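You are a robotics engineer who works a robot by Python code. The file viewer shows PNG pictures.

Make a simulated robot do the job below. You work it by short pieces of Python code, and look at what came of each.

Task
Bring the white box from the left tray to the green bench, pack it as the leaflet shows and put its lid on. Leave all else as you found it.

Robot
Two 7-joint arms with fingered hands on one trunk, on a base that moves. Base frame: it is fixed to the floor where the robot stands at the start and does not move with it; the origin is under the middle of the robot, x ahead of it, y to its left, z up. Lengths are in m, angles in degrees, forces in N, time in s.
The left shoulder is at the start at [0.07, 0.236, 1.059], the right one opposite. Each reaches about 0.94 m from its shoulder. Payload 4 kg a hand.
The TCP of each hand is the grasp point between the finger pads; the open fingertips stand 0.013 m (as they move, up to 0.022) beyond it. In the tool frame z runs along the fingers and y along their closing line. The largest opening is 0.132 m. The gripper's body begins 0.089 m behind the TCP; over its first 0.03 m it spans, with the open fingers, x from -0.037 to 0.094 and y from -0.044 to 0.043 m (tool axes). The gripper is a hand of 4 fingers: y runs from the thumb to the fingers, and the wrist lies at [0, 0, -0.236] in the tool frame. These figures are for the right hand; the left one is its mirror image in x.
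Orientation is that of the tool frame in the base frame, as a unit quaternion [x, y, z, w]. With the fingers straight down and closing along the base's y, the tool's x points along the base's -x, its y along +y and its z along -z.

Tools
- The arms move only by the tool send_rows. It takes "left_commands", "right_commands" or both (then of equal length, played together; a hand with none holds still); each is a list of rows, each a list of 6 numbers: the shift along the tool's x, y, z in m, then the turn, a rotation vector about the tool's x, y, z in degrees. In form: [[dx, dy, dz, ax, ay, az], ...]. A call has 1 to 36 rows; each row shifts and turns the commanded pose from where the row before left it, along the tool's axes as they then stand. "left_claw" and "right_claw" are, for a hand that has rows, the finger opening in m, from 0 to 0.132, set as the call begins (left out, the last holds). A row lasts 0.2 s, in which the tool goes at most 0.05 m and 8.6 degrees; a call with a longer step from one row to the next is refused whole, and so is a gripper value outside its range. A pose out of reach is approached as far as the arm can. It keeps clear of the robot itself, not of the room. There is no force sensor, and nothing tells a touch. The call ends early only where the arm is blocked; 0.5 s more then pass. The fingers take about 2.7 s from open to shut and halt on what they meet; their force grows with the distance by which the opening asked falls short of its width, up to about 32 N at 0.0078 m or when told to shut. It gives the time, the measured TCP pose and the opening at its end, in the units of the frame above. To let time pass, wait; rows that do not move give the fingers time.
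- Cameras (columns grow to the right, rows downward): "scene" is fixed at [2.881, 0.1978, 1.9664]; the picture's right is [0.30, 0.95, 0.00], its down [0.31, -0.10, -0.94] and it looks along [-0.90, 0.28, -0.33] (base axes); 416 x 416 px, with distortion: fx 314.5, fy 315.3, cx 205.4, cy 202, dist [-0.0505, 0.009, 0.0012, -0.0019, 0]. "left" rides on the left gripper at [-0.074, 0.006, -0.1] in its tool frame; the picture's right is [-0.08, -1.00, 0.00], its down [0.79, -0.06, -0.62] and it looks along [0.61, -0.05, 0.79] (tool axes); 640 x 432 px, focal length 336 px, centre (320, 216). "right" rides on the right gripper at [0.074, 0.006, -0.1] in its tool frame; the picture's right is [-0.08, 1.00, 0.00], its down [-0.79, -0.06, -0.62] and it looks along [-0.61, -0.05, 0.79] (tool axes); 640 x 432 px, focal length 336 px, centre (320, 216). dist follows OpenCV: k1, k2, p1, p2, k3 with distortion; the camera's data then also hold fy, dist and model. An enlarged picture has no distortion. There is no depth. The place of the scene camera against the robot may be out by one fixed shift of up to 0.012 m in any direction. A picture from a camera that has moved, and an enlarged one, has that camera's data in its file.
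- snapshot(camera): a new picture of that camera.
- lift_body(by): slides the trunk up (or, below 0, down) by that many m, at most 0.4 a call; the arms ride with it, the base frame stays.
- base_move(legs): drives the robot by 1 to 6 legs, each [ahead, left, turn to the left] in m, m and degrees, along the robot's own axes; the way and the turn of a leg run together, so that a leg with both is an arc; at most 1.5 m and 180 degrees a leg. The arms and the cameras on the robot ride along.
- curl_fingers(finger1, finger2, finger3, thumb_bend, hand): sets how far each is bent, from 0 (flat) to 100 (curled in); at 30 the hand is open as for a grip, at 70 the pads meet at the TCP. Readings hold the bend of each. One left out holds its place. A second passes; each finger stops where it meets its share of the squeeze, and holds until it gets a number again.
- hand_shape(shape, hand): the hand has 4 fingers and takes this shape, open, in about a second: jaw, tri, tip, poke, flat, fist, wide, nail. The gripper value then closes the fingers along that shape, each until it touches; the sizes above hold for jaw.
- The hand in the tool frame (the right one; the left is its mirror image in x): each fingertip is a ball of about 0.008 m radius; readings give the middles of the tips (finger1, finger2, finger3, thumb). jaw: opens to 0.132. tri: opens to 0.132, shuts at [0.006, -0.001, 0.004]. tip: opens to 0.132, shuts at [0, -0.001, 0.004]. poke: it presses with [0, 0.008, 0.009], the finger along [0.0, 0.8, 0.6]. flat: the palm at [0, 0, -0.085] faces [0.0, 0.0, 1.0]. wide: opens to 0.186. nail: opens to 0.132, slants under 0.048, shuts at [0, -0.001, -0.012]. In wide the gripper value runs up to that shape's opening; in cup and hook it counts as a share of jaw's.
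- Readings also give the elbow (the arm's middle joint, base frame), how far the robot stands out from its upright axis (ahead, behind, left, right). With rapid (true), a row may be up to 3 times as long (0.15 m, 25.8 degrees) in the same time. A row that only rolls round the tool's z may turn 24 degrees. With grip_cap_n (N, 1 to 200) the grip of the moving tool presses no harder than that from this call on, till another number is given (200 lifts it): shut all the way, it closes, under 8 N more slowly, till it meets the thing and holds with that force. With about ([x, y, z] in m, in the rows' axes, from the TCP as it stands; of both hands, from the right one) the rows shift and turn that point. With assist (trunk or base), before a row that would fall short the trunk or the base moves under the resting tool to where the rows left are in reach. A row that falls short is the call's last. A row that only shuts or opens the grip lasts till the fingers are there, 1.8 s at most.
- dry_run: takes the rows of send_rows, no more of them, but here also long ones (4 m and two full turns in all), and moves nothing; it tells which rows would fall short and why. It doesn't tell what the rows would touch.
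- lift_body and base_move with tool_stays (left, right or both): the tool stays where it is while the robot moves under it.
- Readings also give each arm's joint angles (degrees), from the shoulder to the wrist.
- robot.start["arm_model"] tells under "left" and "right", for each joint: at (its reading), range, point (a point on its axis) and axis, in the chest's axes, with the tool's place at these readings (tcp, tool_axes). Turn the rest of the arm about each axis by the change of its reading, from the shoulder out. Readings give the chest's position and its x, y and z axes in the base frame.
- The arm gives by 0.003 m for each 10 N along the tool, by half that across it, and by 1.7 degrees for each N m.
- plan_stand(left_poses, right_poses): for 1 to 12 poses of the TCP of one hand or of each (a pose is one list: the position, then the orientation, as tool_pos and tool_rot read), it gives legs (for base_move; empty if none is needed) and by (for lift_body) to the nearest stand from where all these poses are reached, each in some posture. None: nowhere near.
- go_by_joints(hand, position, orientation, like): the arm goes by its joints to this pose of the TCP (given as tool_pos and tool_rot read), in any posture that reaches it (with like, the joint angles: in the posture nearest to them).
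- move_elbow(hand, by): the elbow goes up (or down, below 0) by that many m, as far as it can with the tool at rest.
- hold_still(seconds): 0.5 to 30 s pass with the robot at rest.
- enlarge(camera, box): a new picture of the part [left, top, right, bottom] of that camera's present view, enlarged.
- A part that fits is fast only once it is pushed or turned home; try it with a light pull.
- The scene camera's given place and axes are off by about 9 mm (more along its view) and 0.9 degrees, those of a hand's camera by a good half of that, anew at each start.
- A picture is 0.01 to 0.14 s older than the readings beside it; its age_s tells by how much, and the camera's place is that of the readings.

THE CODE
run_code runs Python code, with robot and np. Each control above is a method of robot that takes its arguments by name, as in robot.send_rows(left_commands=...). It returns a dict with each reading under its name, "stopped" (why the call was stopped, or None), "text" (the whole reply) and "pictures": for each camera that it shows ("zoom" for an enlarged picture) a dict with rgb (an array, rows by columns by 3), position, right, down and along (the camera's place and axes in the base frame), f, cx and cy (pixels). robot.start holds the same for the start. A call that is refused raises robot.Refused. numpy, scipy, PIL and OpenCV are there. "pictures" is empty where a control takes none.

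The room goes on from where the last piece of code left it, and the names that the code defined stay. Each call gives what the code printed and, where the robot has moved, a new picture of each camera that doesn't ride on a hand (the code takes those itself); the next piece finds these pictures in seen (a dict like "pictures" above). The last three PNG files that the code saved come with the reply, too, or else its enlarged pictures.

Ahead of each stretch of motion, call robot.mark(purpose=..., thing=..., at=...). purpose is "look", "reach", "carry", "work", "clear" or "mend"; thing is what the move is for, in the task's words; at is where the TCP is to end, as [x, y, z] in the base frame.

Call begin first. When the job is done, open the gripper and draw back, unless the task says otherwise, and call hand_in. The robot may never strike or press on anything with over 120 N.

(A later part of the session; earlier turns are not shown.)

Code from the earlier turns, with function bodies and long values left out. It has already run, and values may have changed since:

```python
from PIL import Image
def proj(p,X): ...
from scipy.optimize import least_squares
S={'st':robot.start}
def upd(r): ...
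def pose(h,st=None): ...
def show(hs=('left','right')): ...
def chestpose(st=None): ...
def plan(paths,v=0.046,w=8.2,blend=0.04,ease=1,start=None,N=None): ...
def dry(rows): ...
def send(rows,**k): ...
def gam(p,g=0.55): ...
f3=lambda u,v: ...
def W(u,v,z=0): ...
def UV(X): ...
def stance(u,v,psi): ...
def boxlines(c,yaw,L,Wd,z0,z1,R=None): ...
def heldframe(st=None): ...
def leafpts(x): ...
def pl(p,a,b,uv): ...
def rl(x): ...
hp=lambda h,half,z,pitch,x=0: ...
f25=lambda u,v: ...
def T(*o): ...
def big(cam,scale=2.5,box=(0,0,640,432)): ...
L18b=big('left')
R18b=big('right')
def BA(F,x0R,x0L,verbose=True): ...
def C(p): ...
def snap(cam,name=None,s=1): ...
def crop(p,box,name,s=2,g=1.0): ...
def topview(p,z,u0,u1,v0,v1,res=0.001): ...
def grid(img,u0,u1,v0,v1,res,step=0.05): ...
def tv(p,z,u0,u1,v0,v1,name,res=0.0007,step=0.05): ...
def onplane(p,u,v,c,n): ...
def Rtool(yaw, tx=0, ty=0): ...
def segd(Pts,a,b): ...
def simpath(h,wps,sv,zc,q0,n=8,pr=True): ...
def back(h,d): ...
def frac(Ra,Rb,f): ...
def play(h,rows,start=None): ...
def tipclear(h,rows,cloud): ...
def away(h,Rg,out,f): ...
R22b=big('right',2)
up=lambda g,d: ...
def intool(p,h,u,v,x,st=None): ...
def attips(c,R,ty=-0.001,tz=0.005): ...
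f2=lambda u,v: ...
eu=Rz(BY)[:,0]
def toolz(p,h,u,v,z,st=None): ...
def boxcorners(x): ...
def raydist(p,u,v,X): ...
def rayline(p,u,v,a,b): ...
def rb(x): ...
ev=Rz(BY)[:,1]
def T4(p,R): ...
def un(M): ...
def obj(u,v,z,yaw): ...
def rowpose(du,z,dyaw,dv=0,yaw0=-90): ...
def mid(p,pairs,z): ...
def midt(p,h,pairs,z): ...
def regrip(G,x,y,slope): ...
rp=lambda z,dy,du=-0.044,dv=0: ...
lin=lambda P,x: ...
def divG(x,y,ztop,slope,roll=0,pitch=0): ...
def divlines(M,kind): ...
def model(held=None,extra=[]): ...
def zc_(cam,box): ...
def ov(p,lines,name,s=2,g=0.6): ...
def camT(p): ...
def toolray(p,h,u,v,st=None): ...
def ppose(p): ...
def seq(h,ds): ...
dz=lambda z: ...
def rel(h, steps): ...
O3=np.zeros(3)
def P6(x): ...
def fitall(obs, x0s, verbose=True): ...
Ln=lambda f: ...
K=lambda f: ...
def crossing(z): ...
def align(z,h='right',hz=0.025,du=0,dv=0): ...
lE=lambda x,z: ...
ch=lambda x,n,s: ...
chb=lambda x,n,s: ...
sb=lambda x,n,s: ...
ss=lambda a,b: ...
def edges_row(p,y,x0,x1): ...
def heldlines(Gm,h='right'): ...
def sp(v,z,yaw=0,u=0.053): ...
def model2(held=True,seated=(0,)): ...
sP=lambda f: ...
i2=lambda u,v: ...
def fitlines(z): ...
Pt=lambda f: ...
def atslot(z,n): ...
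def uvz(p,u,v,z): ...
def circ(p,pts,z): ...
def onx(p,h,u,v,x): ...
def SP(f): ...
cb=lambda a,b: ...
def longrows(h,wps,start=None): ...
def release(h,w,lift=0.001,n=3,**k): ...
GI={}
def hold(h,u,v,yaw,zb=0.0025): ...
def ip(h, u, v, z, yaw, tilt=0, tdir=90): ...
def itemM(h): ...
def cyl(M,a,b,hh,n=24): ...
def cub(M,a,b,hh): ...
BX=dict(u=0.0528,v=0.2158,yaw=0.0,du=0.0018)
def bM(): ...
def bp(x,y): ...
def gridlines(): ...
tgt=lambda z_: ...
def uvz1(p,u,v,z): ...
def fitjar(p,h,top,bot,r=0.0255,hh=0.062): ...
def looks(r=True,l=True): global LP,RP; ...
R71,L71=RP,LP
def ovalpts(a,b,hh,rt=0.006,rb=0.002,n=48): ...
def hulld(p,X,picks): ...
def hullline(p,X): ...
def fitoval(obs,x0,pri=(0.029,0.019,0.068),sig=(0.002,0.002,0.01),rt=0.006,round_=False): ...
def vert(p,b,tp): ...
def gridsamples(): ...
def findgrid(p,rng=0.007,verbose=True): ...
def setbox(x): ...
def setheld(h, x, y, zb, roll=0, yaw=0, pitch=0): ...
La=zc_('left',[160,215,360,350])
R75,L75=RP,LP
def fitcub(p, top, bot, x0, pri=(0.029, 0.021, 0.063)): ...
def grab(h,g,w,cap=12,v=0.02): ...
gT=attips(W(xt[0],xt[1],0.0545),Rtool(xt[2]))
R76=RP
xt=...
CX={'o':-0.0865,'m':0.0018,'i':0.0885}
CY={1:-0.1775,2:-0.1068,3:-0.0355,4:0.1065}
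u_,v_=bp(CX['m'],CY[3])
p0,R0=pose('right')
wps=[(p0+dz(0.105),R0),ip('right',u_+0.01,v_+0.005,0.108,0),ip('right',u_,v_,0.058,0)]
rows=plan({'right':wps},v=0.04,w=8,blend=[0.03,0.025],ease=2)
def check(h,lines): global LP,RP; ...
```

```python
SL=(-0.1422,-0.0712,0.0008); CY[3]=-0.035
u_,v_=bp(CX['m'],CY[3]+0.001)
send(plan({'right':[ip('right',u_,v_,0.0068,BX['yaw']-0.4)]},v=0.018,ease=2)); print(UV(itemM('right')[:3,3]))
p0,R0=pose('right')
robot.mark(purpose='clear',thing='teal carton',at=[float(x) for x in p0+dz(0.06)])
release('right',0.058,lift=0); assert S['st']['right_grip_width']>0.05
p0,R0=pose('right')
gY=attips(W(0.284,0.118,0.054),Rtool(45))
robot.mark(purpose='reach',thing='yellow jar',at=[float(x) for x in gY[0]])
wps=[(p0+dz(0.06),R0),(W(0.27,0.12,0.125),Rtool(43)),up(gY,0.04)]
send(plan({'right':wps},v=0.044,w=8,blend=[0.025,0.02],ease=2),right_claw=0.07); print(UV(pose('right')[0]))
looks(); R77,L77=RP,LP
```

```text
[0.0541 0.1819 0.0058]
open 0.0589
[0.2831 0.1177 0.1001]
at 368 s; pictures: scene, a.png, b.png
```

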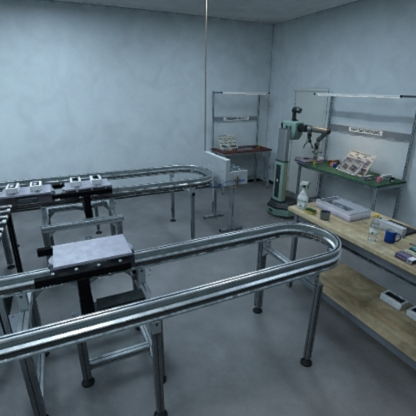

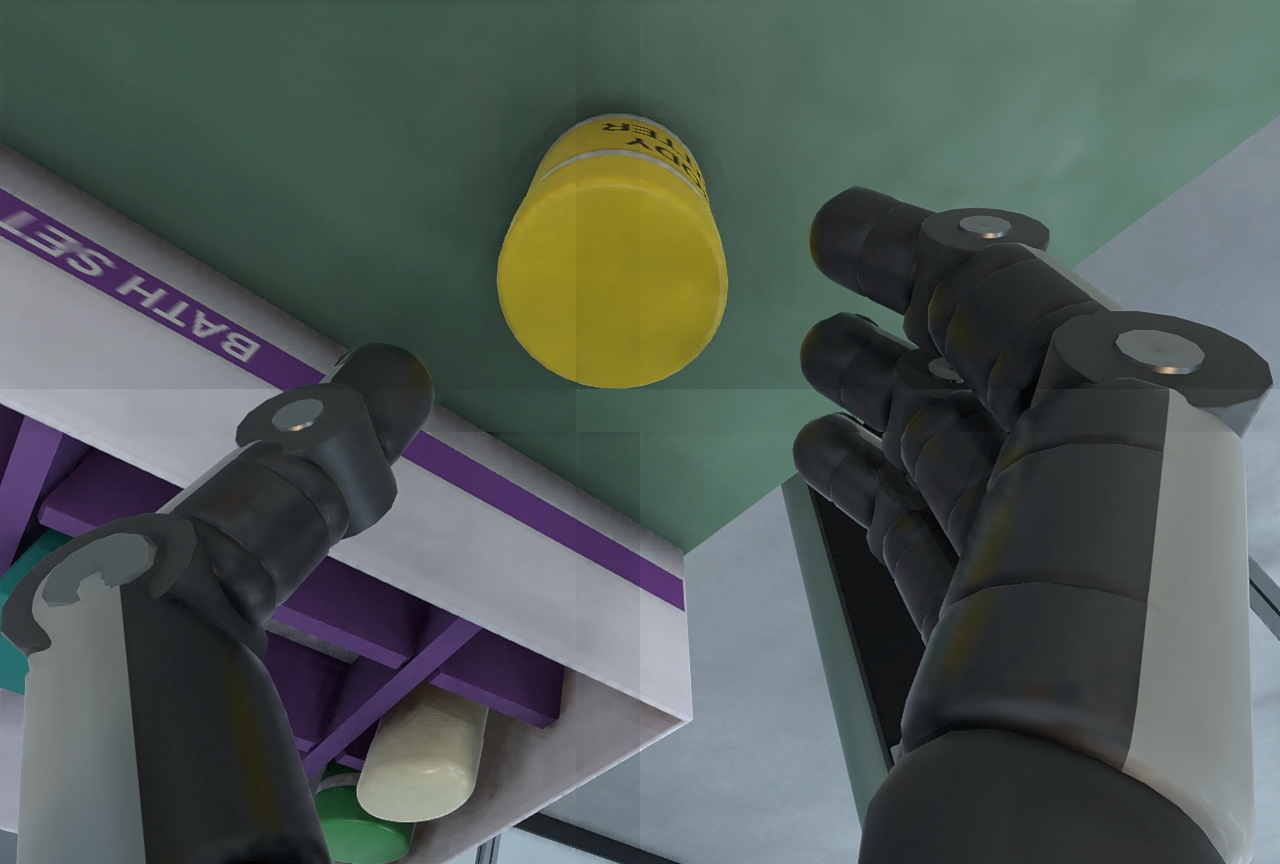

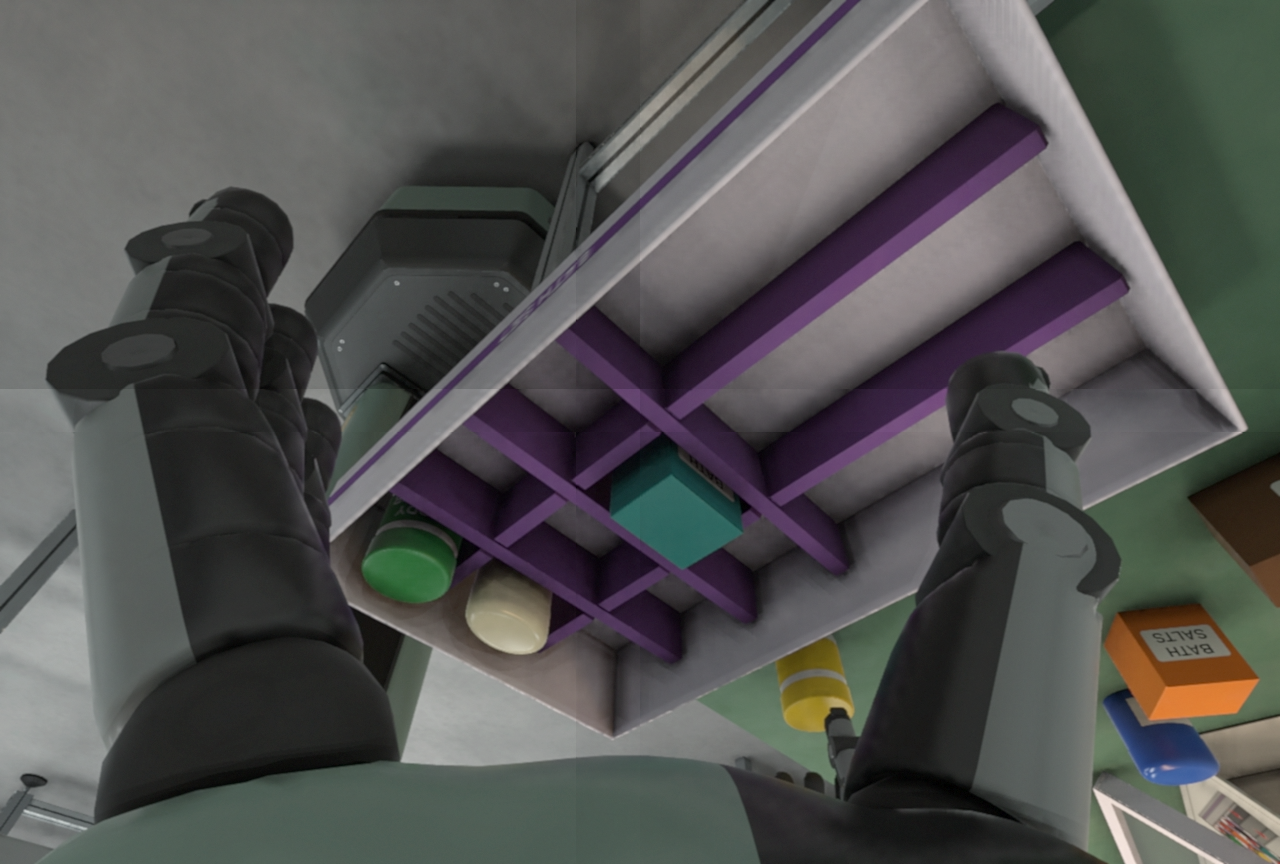

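```python
setbox(findgrid(L77))
xy=fitoval([(R77,[(498,278),(512,335),(560,376),(620,388),(680,371),(717,325),(728,280),(548,150),(580,122),(625,113),(665,123),(692,152)])],[0.284,0.118,0],pri=(0.0255,0.0255,0.065),sig=(0.001,0.001,0.002),rt=0.003,round_=True)
gY=attips(W(xy[0],xy[1],0.0545),Rtool(45)); grab('right',gY,0.03)
p0,R0=pose('right'); c=UV(p0+R0@[0.0,0.0015,0]); hold('right',c[0],c[1],45)
looks(l=False); R78=RP
u_,v_=bp(CX['m'],CY[2])
robot.mark(purpose='carry',thing='yellow jar',at=[float(x) for x in ip('right',u_,v_,0.007,90)[0]])
wps=[(p0+dz(0.105),R0),ip('right',u_+0.005,v_,0.108,90),ip('right',u_,v_,0.080,90)]
send(plan({'right':wps},v=0.04,w=8,blend=[0.03,0.02],ease=2)); print(S['st']['right_fingertips'],UV(itemM('right')[:3,3]))
xl,xr=check('right',cyl(itemM('right'),0.0255,0.0255,0.065))
```

```text
left grid [ 0.0528  0.2099 -0.1593] score 460
[ 0.2836  0.1194 -4.1882  0.026   0.0255  0.0636] [ 0.3  1.2 -0.3 -1.   0.2 -0.6  1.1 -0.4 -0.6 -0.6  1.1 -0.5  0.5  0.  -0.7 -0.1]
aim [0.2843 0.1186 0.0595] at [0.2851 0.1173 0.0603] [0.285  0.1174 0.0604] 0.0432 [[0.0227, 0.0255, 0.0039], [-0.0001, 0.0342, 0.0062], [-0.0231, 0.0256, 0.0036], [0.0004, -0.0287, 0.0031]]
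item->tool [-0.      0.0015  0.0579]
[[0.0233, 0.0247, 0.0035], [0.0007, 0.0324, 0.0062], [-0.023, 0.026, 0.0048], [-0.0002, -0.0302, 0.0026]] [0.0551 0.1031 0.0797]
left grid [ 0.0532  0.2106 -0.0353] score 409
right grid [0.0502 0.2095 0.517 ] score 167
left item in box [ 0.0019 -0.1075  0.0797]
right item in box [ 0.0039 -0.1065  0.0797]
at 374 s; pictures: scene, b.png, a.png
```

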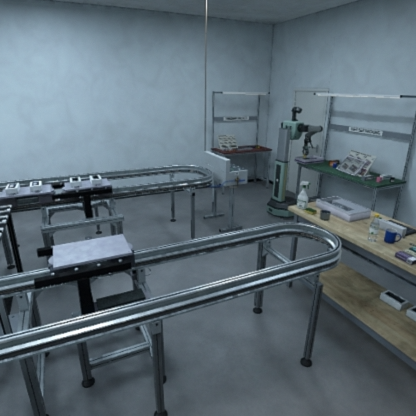

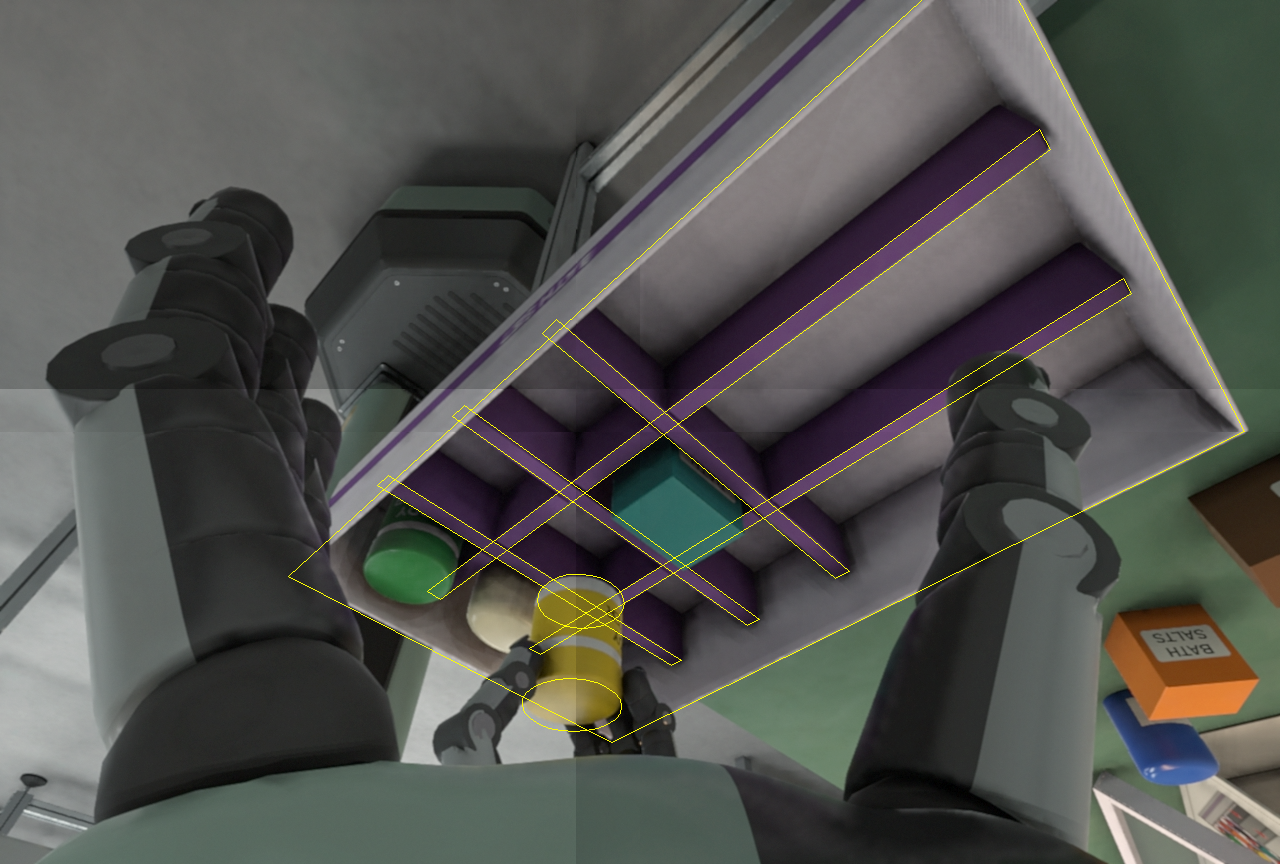

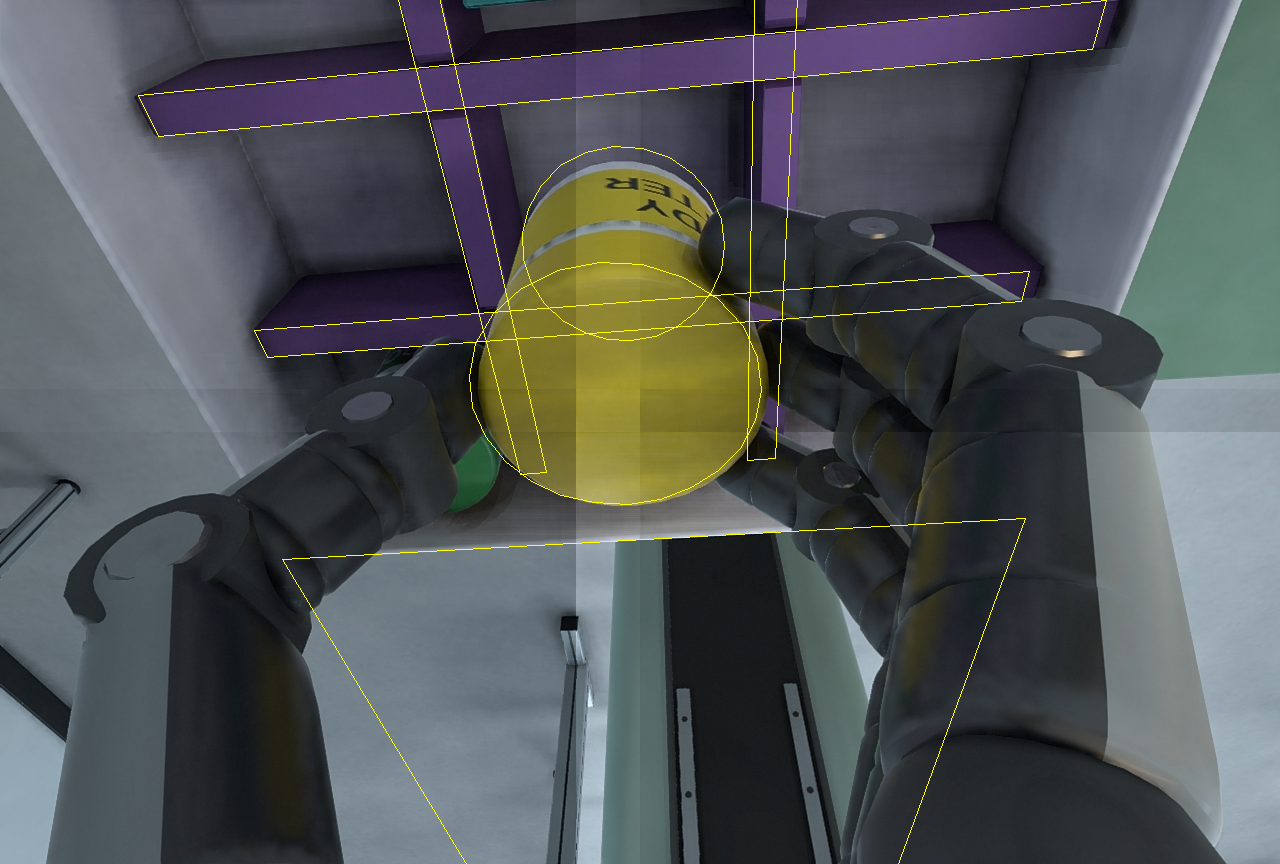

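```python
p0,R0=pose('right')
send(plan({'right':[(p0+ev*0.001-eu*0.001+dz(-0.0720),R0)]},v=0.02,ease=2)); print(UV(itemM('right')[:3,3]),S['st']['right_fingertips'])
La=zc_('left',[170,190,390,340]); ov(La,[],'/tmp/c.png',2,0.7)
looks(l=False)
# plan of the left hand's slide of the box
pl,Rl=pose('left'); print(UV(pl))
uw,vw=bp(-0.128,-0.035)
gw=attips(W(uw,vw,0.060),Rtool(-90))
wl=[up(gw,0.06),gw,(gw[0]+eu*0.09+ev*0.02,gw[1]),(gw[0]+eu*0.09+ev*0.02+dz(0.06),gw[1]),(W(-0.007,0.32,0.22),Rtool(-48))]
dry(longrows('left',wl)); q=simpath('left',wl,chestpose(),1.45,S['st']['left_joint angles'])
```

```text
[0.0548 0.1036 0.0077] [[0.0233, 0.0247, 0.0035], [0.0007, 0.0324, 0.0062], [-0.0228, 0.0242, 0.0044], [-0.0002, -0.0302, 0.0026]]
[-0.0962  0.2982  0.2175]
5 rows: every row is in reach
left fingertips at the last pose, as now bent (base frame): [[-1.75, 3.544, 1.061], [-1.733, 3.529, 1.061], [-1.715, 3.514, 1.061], [-1.637, 3.643, 1.062]]
   left [  97.   27. -133.  103.  -50.   -3. -108.] err 0.0 elb [-0.28  0.09  0.62] j5 [-0.08  0.18  0.44] j6 [-0.08  0.17  0.36] leaf clr 0.708
   left [  89.   25. -135.   96.  -45.   -5. -111.] err 0.0 elb [-0.26  0.09  0.58] j5 [-0.08  0.18  0.38] j6 [-0.08  0.17  0.3 ] leaf clr 0.701
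   left [  86.   12. -130.   87.  -49.   -1. -105.] err 0.0 elb [-0.19  0.11  0.56] j5 [0.01 0.19 0.38] j6 [0.01 0.19 0.3 ] leaf clr 0.609
   left [  93.   15. -127.   94.  -53.    1. -102.] err 0.0 elb [-0.2   0.11  0.61] j5 [0.01 0.19 0.44] j6 [0.01 0.19 0.36] leaf clr 0.61
   left [  97.   12. -120.   69.  -66.   16.  -79.] err 0.0 elb [-0.18  0.11  0.63] j5 [0.   0.3  0.53] j6 [-0.01  0.32  0.46] leaf clr 0.62
at 375 s; pictures: scene, c.png, a.png
```

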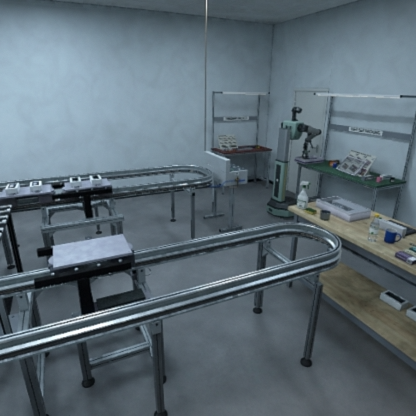

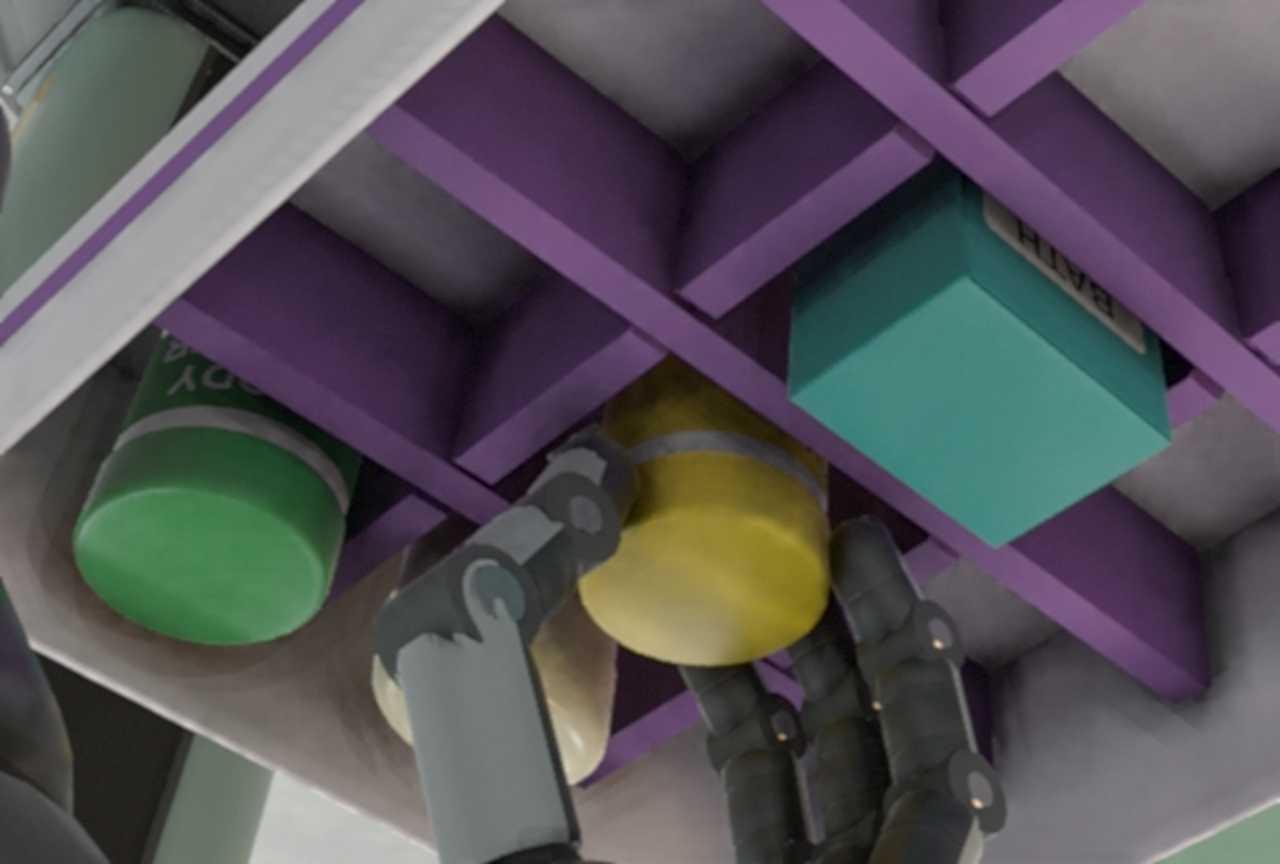

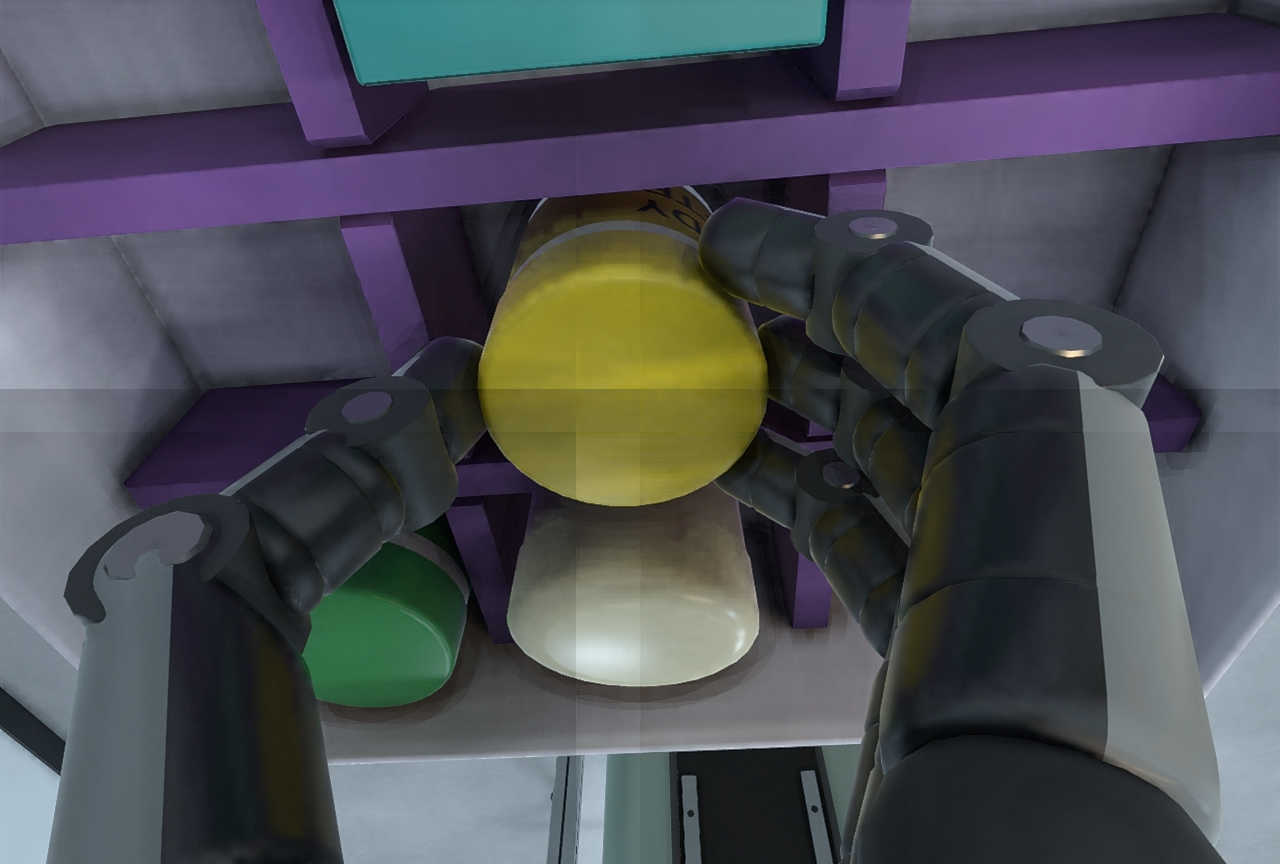

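```python
xo=fitcub(R71,{(-1,-1):(346,217),(-1,1):(228,327)},{(-1,-1):(421,144)},[0.452,0.337,55],pri=(0.0295,0.0225,0.0655))
p0,R0=pose('right')
robot.mark(purpose='clear',thing='yellow jar',at=[float(x) for x in p0+dz(0.06)])
release('right',0.060,lift=0); assert S['st']['right_grip_width']>0.052
p0,R0=pose('right')
gO=attips(W(xo[0],xo[1],0.0545),Rtool(xo[2]))
robot.mark(purpose='reach',thing='white box',at=[float(x) for x in gw[0]])
wr=[(p0+dz(0.07),R0),(W(0.42,0.31,0.135),Rtool(xo[2]+3)),up(gO,0.048)]
pl,Rl=pose('left')
wl=[(pl-eu*0.005-ev*0.01,frac(Rl,gw[1],0.15)),up(gw,0.05)]
rows=plan({'right':wr,'left':wl},v=0.042,w=8,blend={'right':[0.03,0.02],'left':[0.01]},ease=2)
PR,PL=play('right',rows),play('left',rows); print([round(np.linalg.norm((a[0]-b[0])[:2]),3) for a,b in zip(PR,PL)])
send(rows,left_claw=0.034,right_claw=0.064); show()
looks(); R79,L79=RP,LP; x=findgrid(L79); setbox(x); ov(L79,gridlines(),'/tmp/b.png',1,0.8)
```

```text
[ 0.4488  0.3341 57.822   0.0295  0.023   0.0621] [ 0.4  0.5  0.  -0.  -0.5 -0.7  0.   0.2 -0.7]
open 0.0605
[np.float64(0.245), np.float64(0.244), np.float64(0.242), np.float64(0.244), np.float64(0.251), np.float64(0.265), np.float64(0.285), np.float64(0.31), np.float64(0.34), np.float64(0.372), np.float64(0.407), np.float64(0.444), np.float64(0.482), np.float64(0.52), np.float64(0.541), np.float64(0.552)]
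left [-1.7363, 3.4299, 0.9608] [0.755, -0.656, -0.003, 0.003] w 0.0343 q [88.3, 31.2, -122.4, 100.0, -57.6, -7.2, -113.2] elb [-1.9345, 3.3, 1.4311]
right [-1.2361, 3.6627, 0.9518] [0.838, 0.546, -0.001, 0.0] w 0.0635 q [83.9, 29.7, -123.5, 53.1, -56.4, 16.4, -117.7] elb [-1.1627, 3.4168, 1.4039]
base [-1.4899, 2.9857, 98.5] chest [-1.4898, 2.9885, 1.4556] out [0.723, 0.288, 0.474, 0.464] t 381.1
left grid [ 0.0557  0.2091 -0.1025] score 186
at 381 s; pictures: scene, a.png, b.png
```

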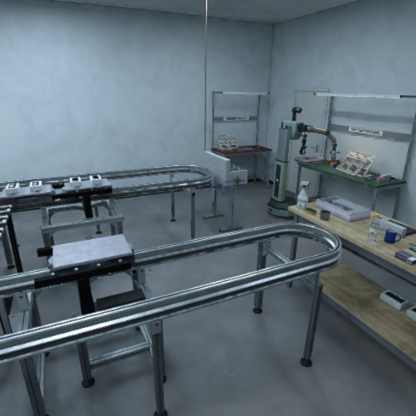

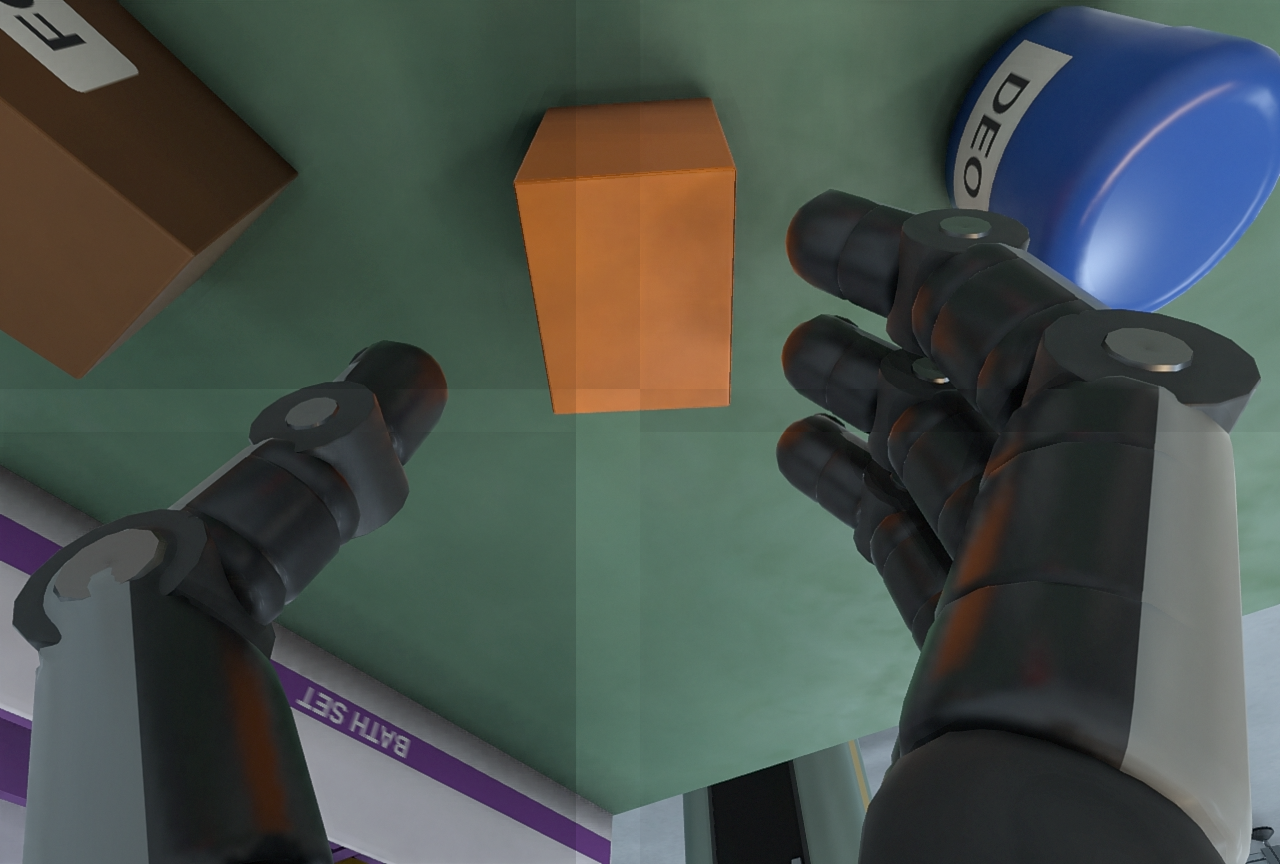

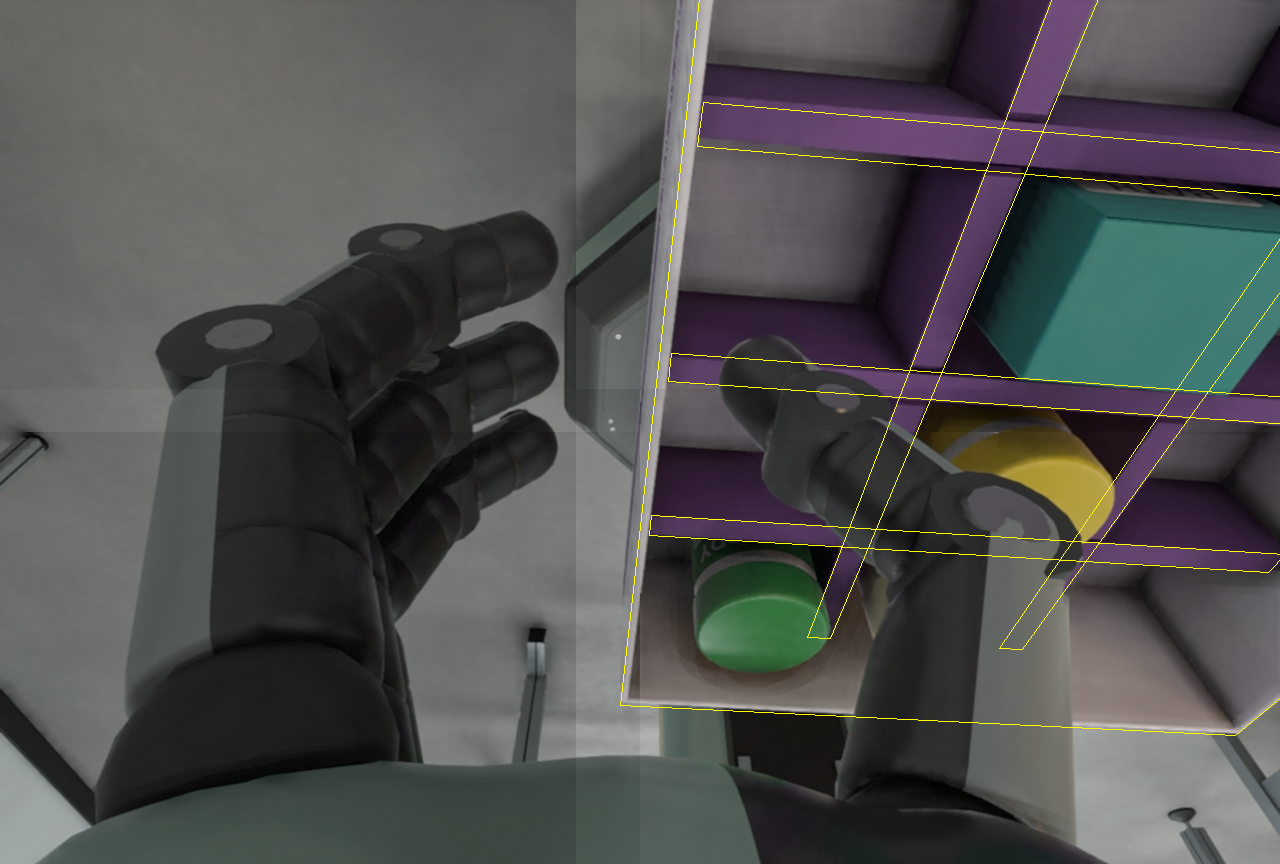

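```python
import os,glob
print(sorted(glob.glob('/tmp/*.png')+glob.glob('*.png'))[:200], os.getcwd())
Lc=W(0.94,0.30,0.16)
out=[]
for k,v in list(globals().items()):
    if isinstance(v,dict) and 'rgb' in v and 'position' in v:
        d=Lc-np.array(v['position']); dist=np.linalg.norm(d)
        if d@np.array(v['along'])>0.05:
            uv=proj(v,Lc); Hh,Ww=np.asarray(v['rgb']).shape[:2]
            if 0<uv[0]<Ww and 0<uv[1]<Hh: out.append((round(v['f']/dist),k,round(dist,2),(Ww,Hh),uv.round(0).tolist()))
for o in sorted(out,reverse=True)[:25]: print(o)
```

```text
['/tmp/a.png', '/tmp/b.png', '/tmp/c.png', 'a.png', 'b.png', 'c.png', 'l.png', 'l0.png', 'm.png', 'o.png', 'r.png', 'r0.png', 'r1.png', 'r2.png', 'z1.png', 'z2.png', 'z3.png'] /workdir/runs/start0
(2719, 'R18b', np.float64(0.31), (1600, 1080), [684.0, 372.0])
(2698, 'Rc_', np.float64(0.31), (1600, 1080), [673.0, 363.0])
(2698, 'R18c', np.float64(0.31), (1600, 1080), [673.0, 363.0])
(2380, 'L18b', np.float64(0.35), (1600, 1080), [1047.0, 344.0])
(2306, 'Lc_', np.float64(0.36), (1600, 1080), [1039.0, 337.0])
(2144, 'R22b', np.float64(0.31), (1280, 864), [558.0, 419.0])
(1152, 'L24b', np.float64(0.58), (1280, 864), [232.0, 809.0])
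(969, 'L17b', np.float64(0.87), (1600, 1080), [1580.0, 107.0])
(959, 'L17C', np.float64(0.88), (1600, 1080), [1566.0, 107.0])
(737, 'MB', np.float64(5.12), (1488, 720), [801.0, 265.0])
(506, 'zl', np.float64(5.12), (416, 416), [167.0, 207.0])
(406, 'z21', np.float64(5.12), (416, 416), [195.0, 193.0])
(406, 'z19', np.float64(5.12), (416, 416), [195.0, 193.0])
(388, 'L17', np.float64(0.87), (640, 432), [632.0, 43.0])
(384, 'L17c', np.float64(0.88), (640, 432), [626.0, 43.0])
(303, 'z25', np.float64(5.12), (416, 416), [186.0, 224.0])
(303, 'z18', np.float64(5.12), (416, 416), [186.0, 198.0])
(215, 'Mc', np.float64(5.12), (1456, 1211), [1256.0, 322.0])
(215, 'M0', np.float64(5.13), (1456, 1211), [1262.0, 324.0])
(206, 'z8', np.float64(5.13), (416, 416), [372.0, 185.0])
(61, 'S0', np.float64(5.13), (416, 416), [358.0, 163.0])
at 381 s; pictures: none, as the robot has not moved
```

```python
def rot180(p,name,g=0.9): Image.fromarray(gam(p,g)).rotate(180).save(name)
rot180(R18b,'/tmp/a.png'); rot180(L18b,'/tmp/b.png'); rot180(R22b,'/tmp/c.png')
```

```text
at 381 s; pictures: a.png, b.png, c.png
```

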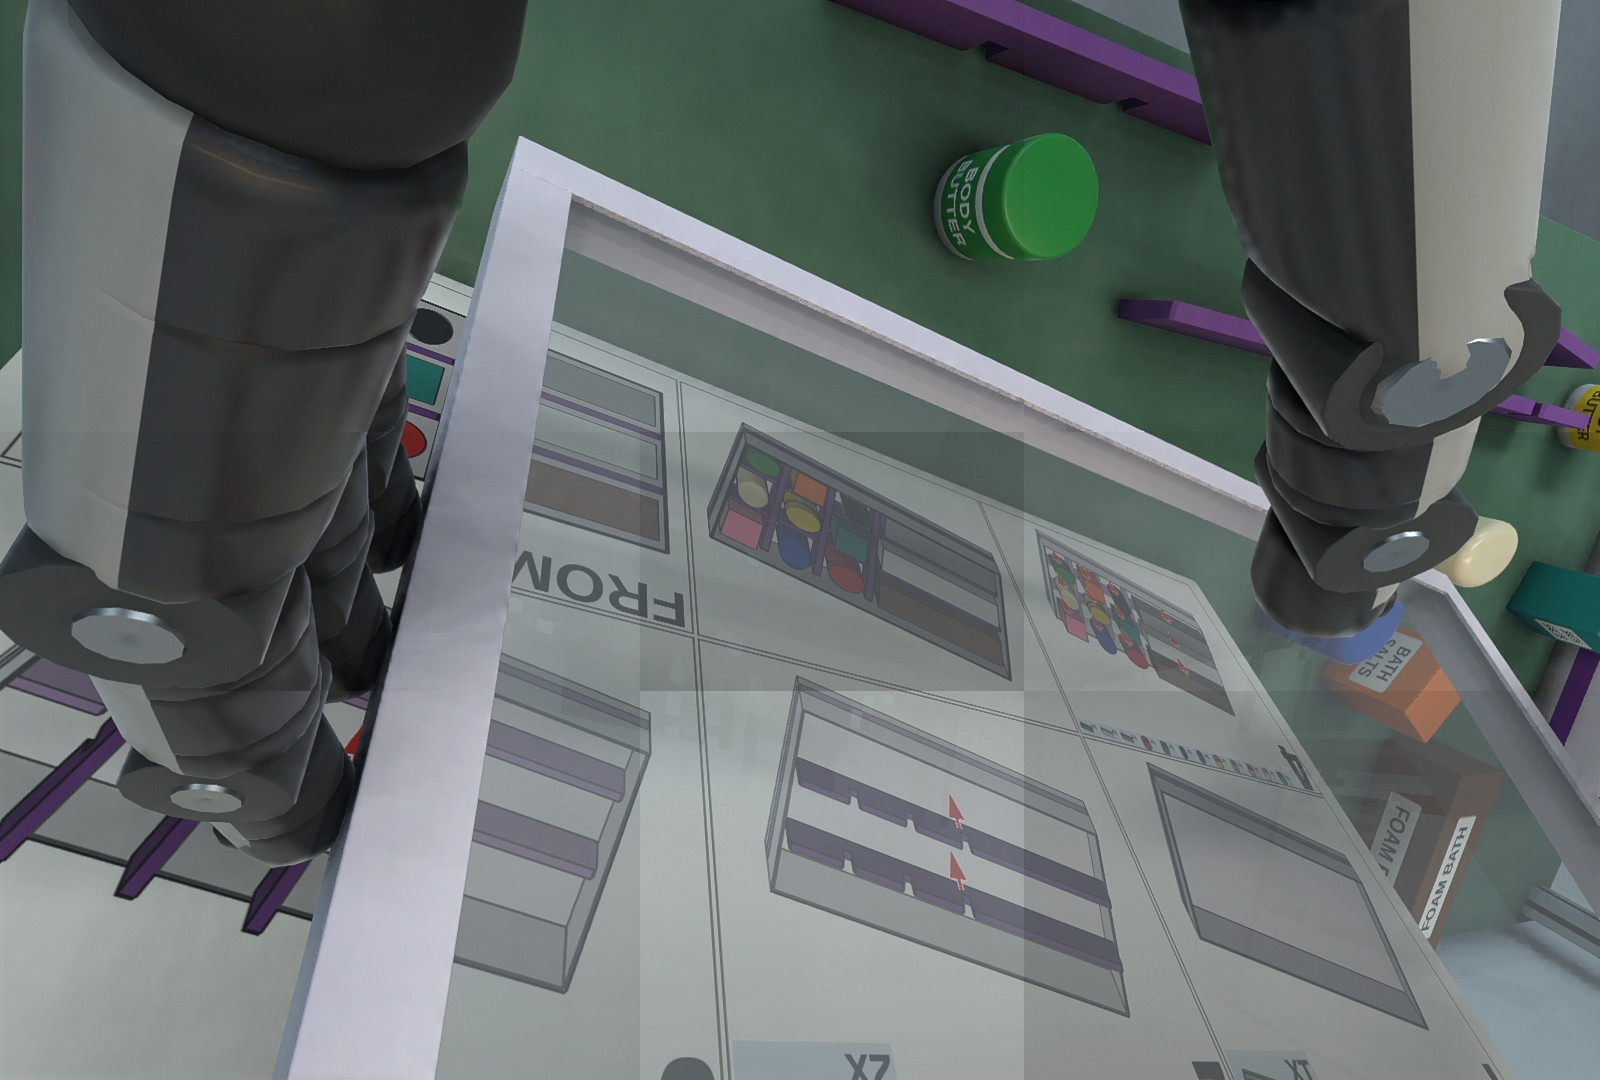

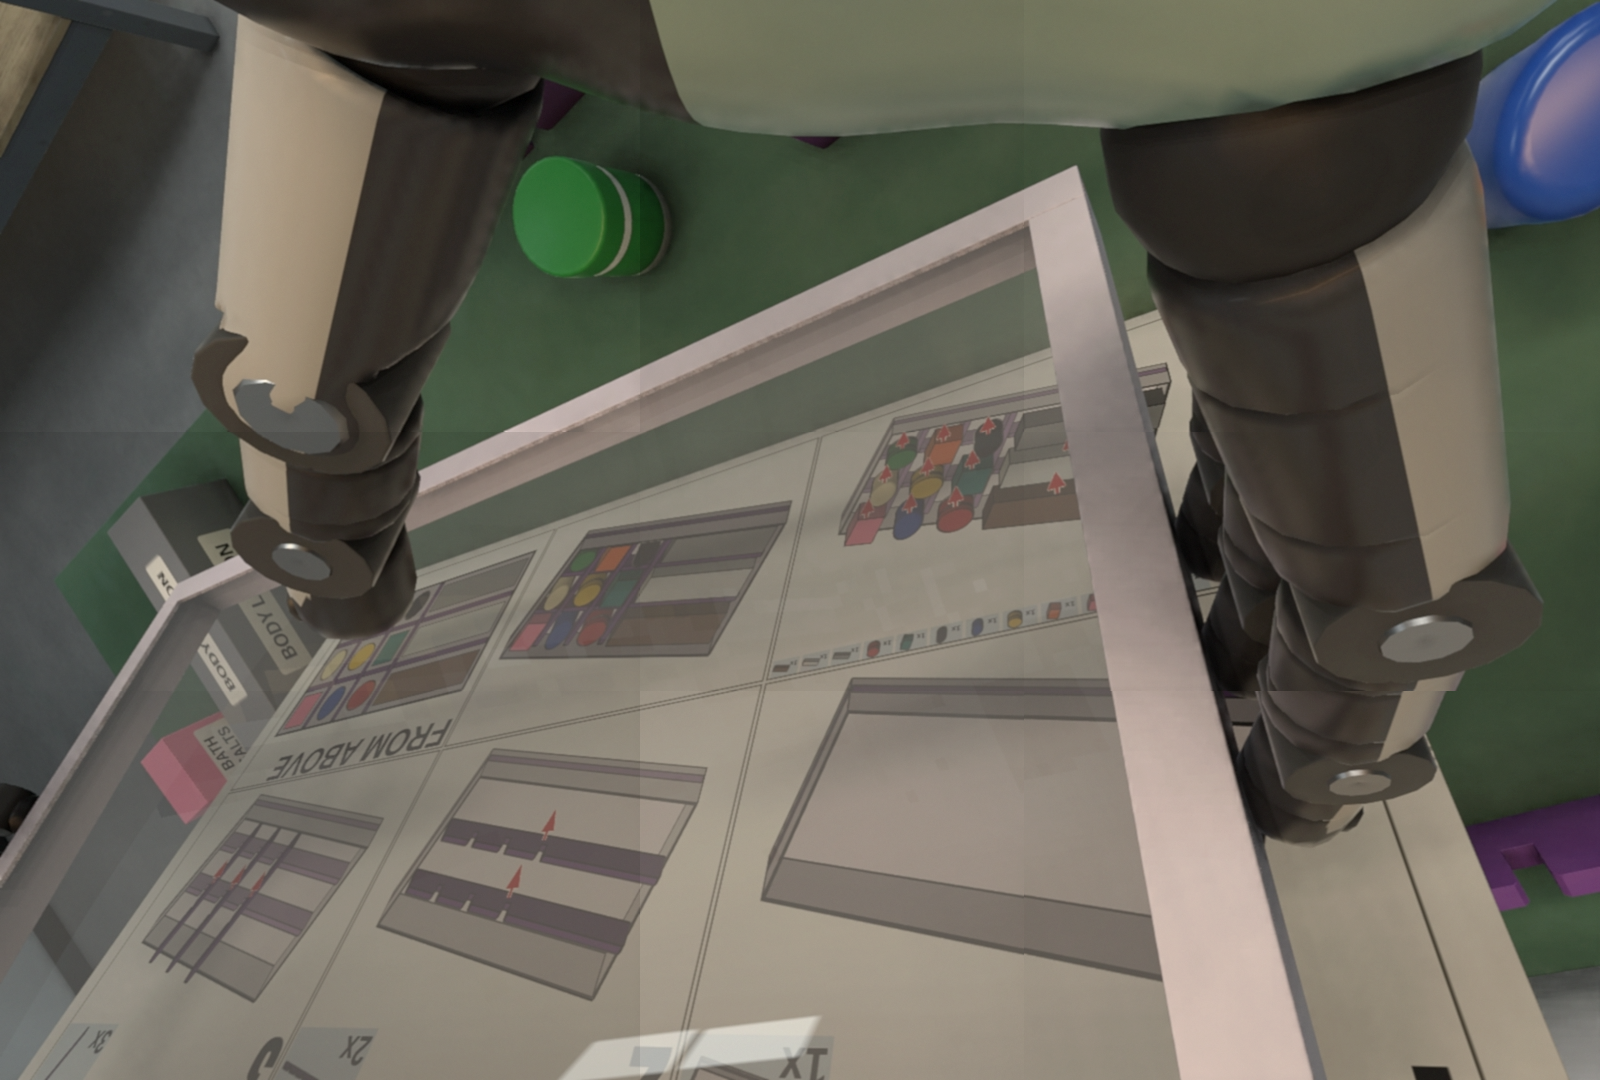

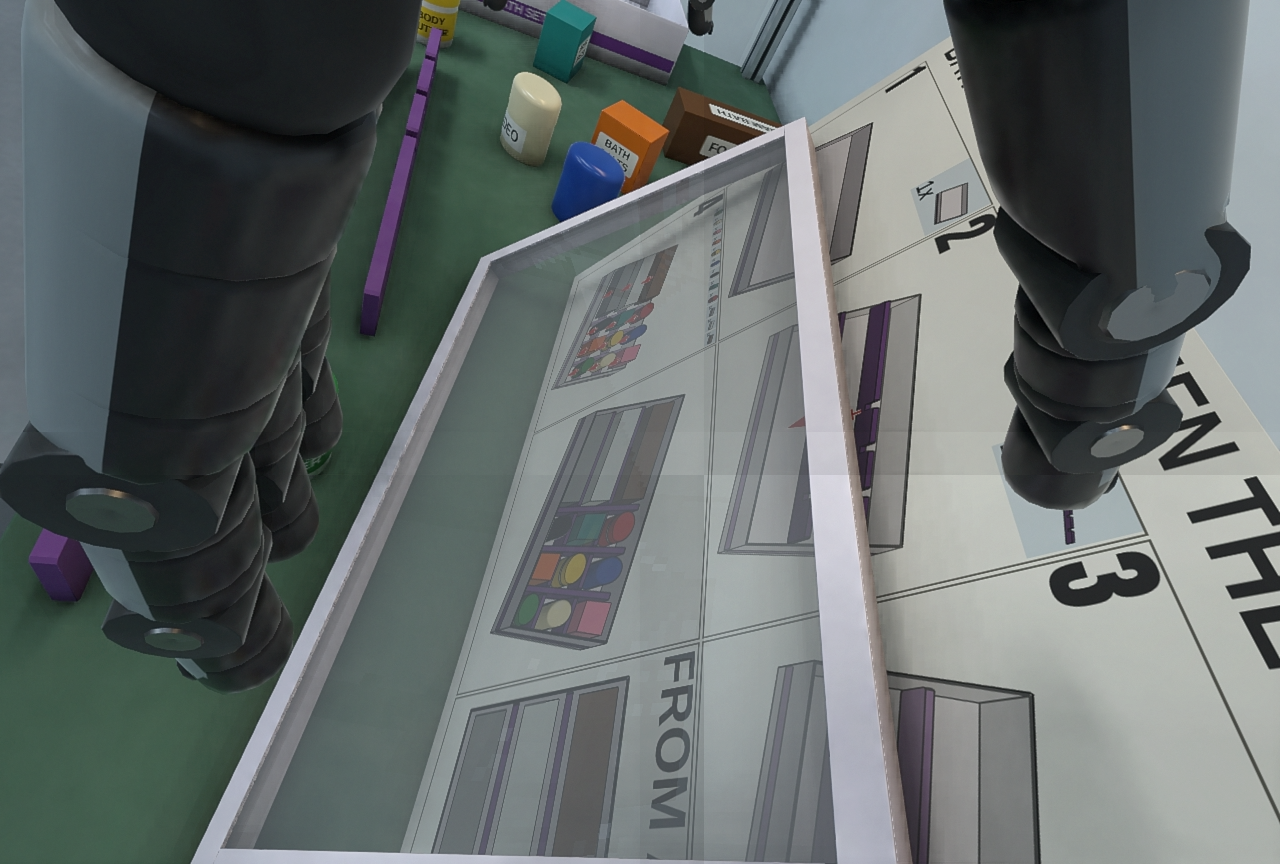

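```python
uw,vw=bp(-0.1275,-0.035)
gw=attips(W(uw,vw,0.062),Rtool(-90+BX['yaw']))
grab('left',gw,0.0,cap=20)
pl,Rl=pose('left'); d=eu*0.09+ev*0.02+dz(0.0005)
robot.mark(purpose='carry',thing='white box',at=[float(x) for x in pl+d])
send(plan({'left':[(pl+d,Rl)]},v=0.016,ease=2)); print(UV(pl),UV(pose('left')[0]),S['st']['left_fingertips'])
BX['u']+=0.09; BX['v']+=0.02
looks(); x=findgrid(LP); setbox(x); ov(LP,gridlines(),'/tmp/b.png',1,0.8); R80=RP
```

```text
aim [-0.0729  0.1743  0.067 ] at [-0.0708  0.1751  0.0651] [-0.0703  0.1747  0.0656] 0.0013 [[-0.0237, 0.008, 0.005], [0.0007, 0.0092, 0.0058], [0.0233, 0.0091, 0.0051], [0.0, -0.0073, 0.0026]]
[-0.0703  0.1747  0.0656] [0.0169 0.1959 0.0648] [[-0.0233, 0.0066, 0.0053], [0.0, 0.0071, 0.0046], [0.0231, 0.0097, 0.0045], [-0.0004, -0.0064, 0.002]]
left grid [0.1398 0.2279 0.0263] score 50
at 387 s; pictures: scene, a.png, b.png
```

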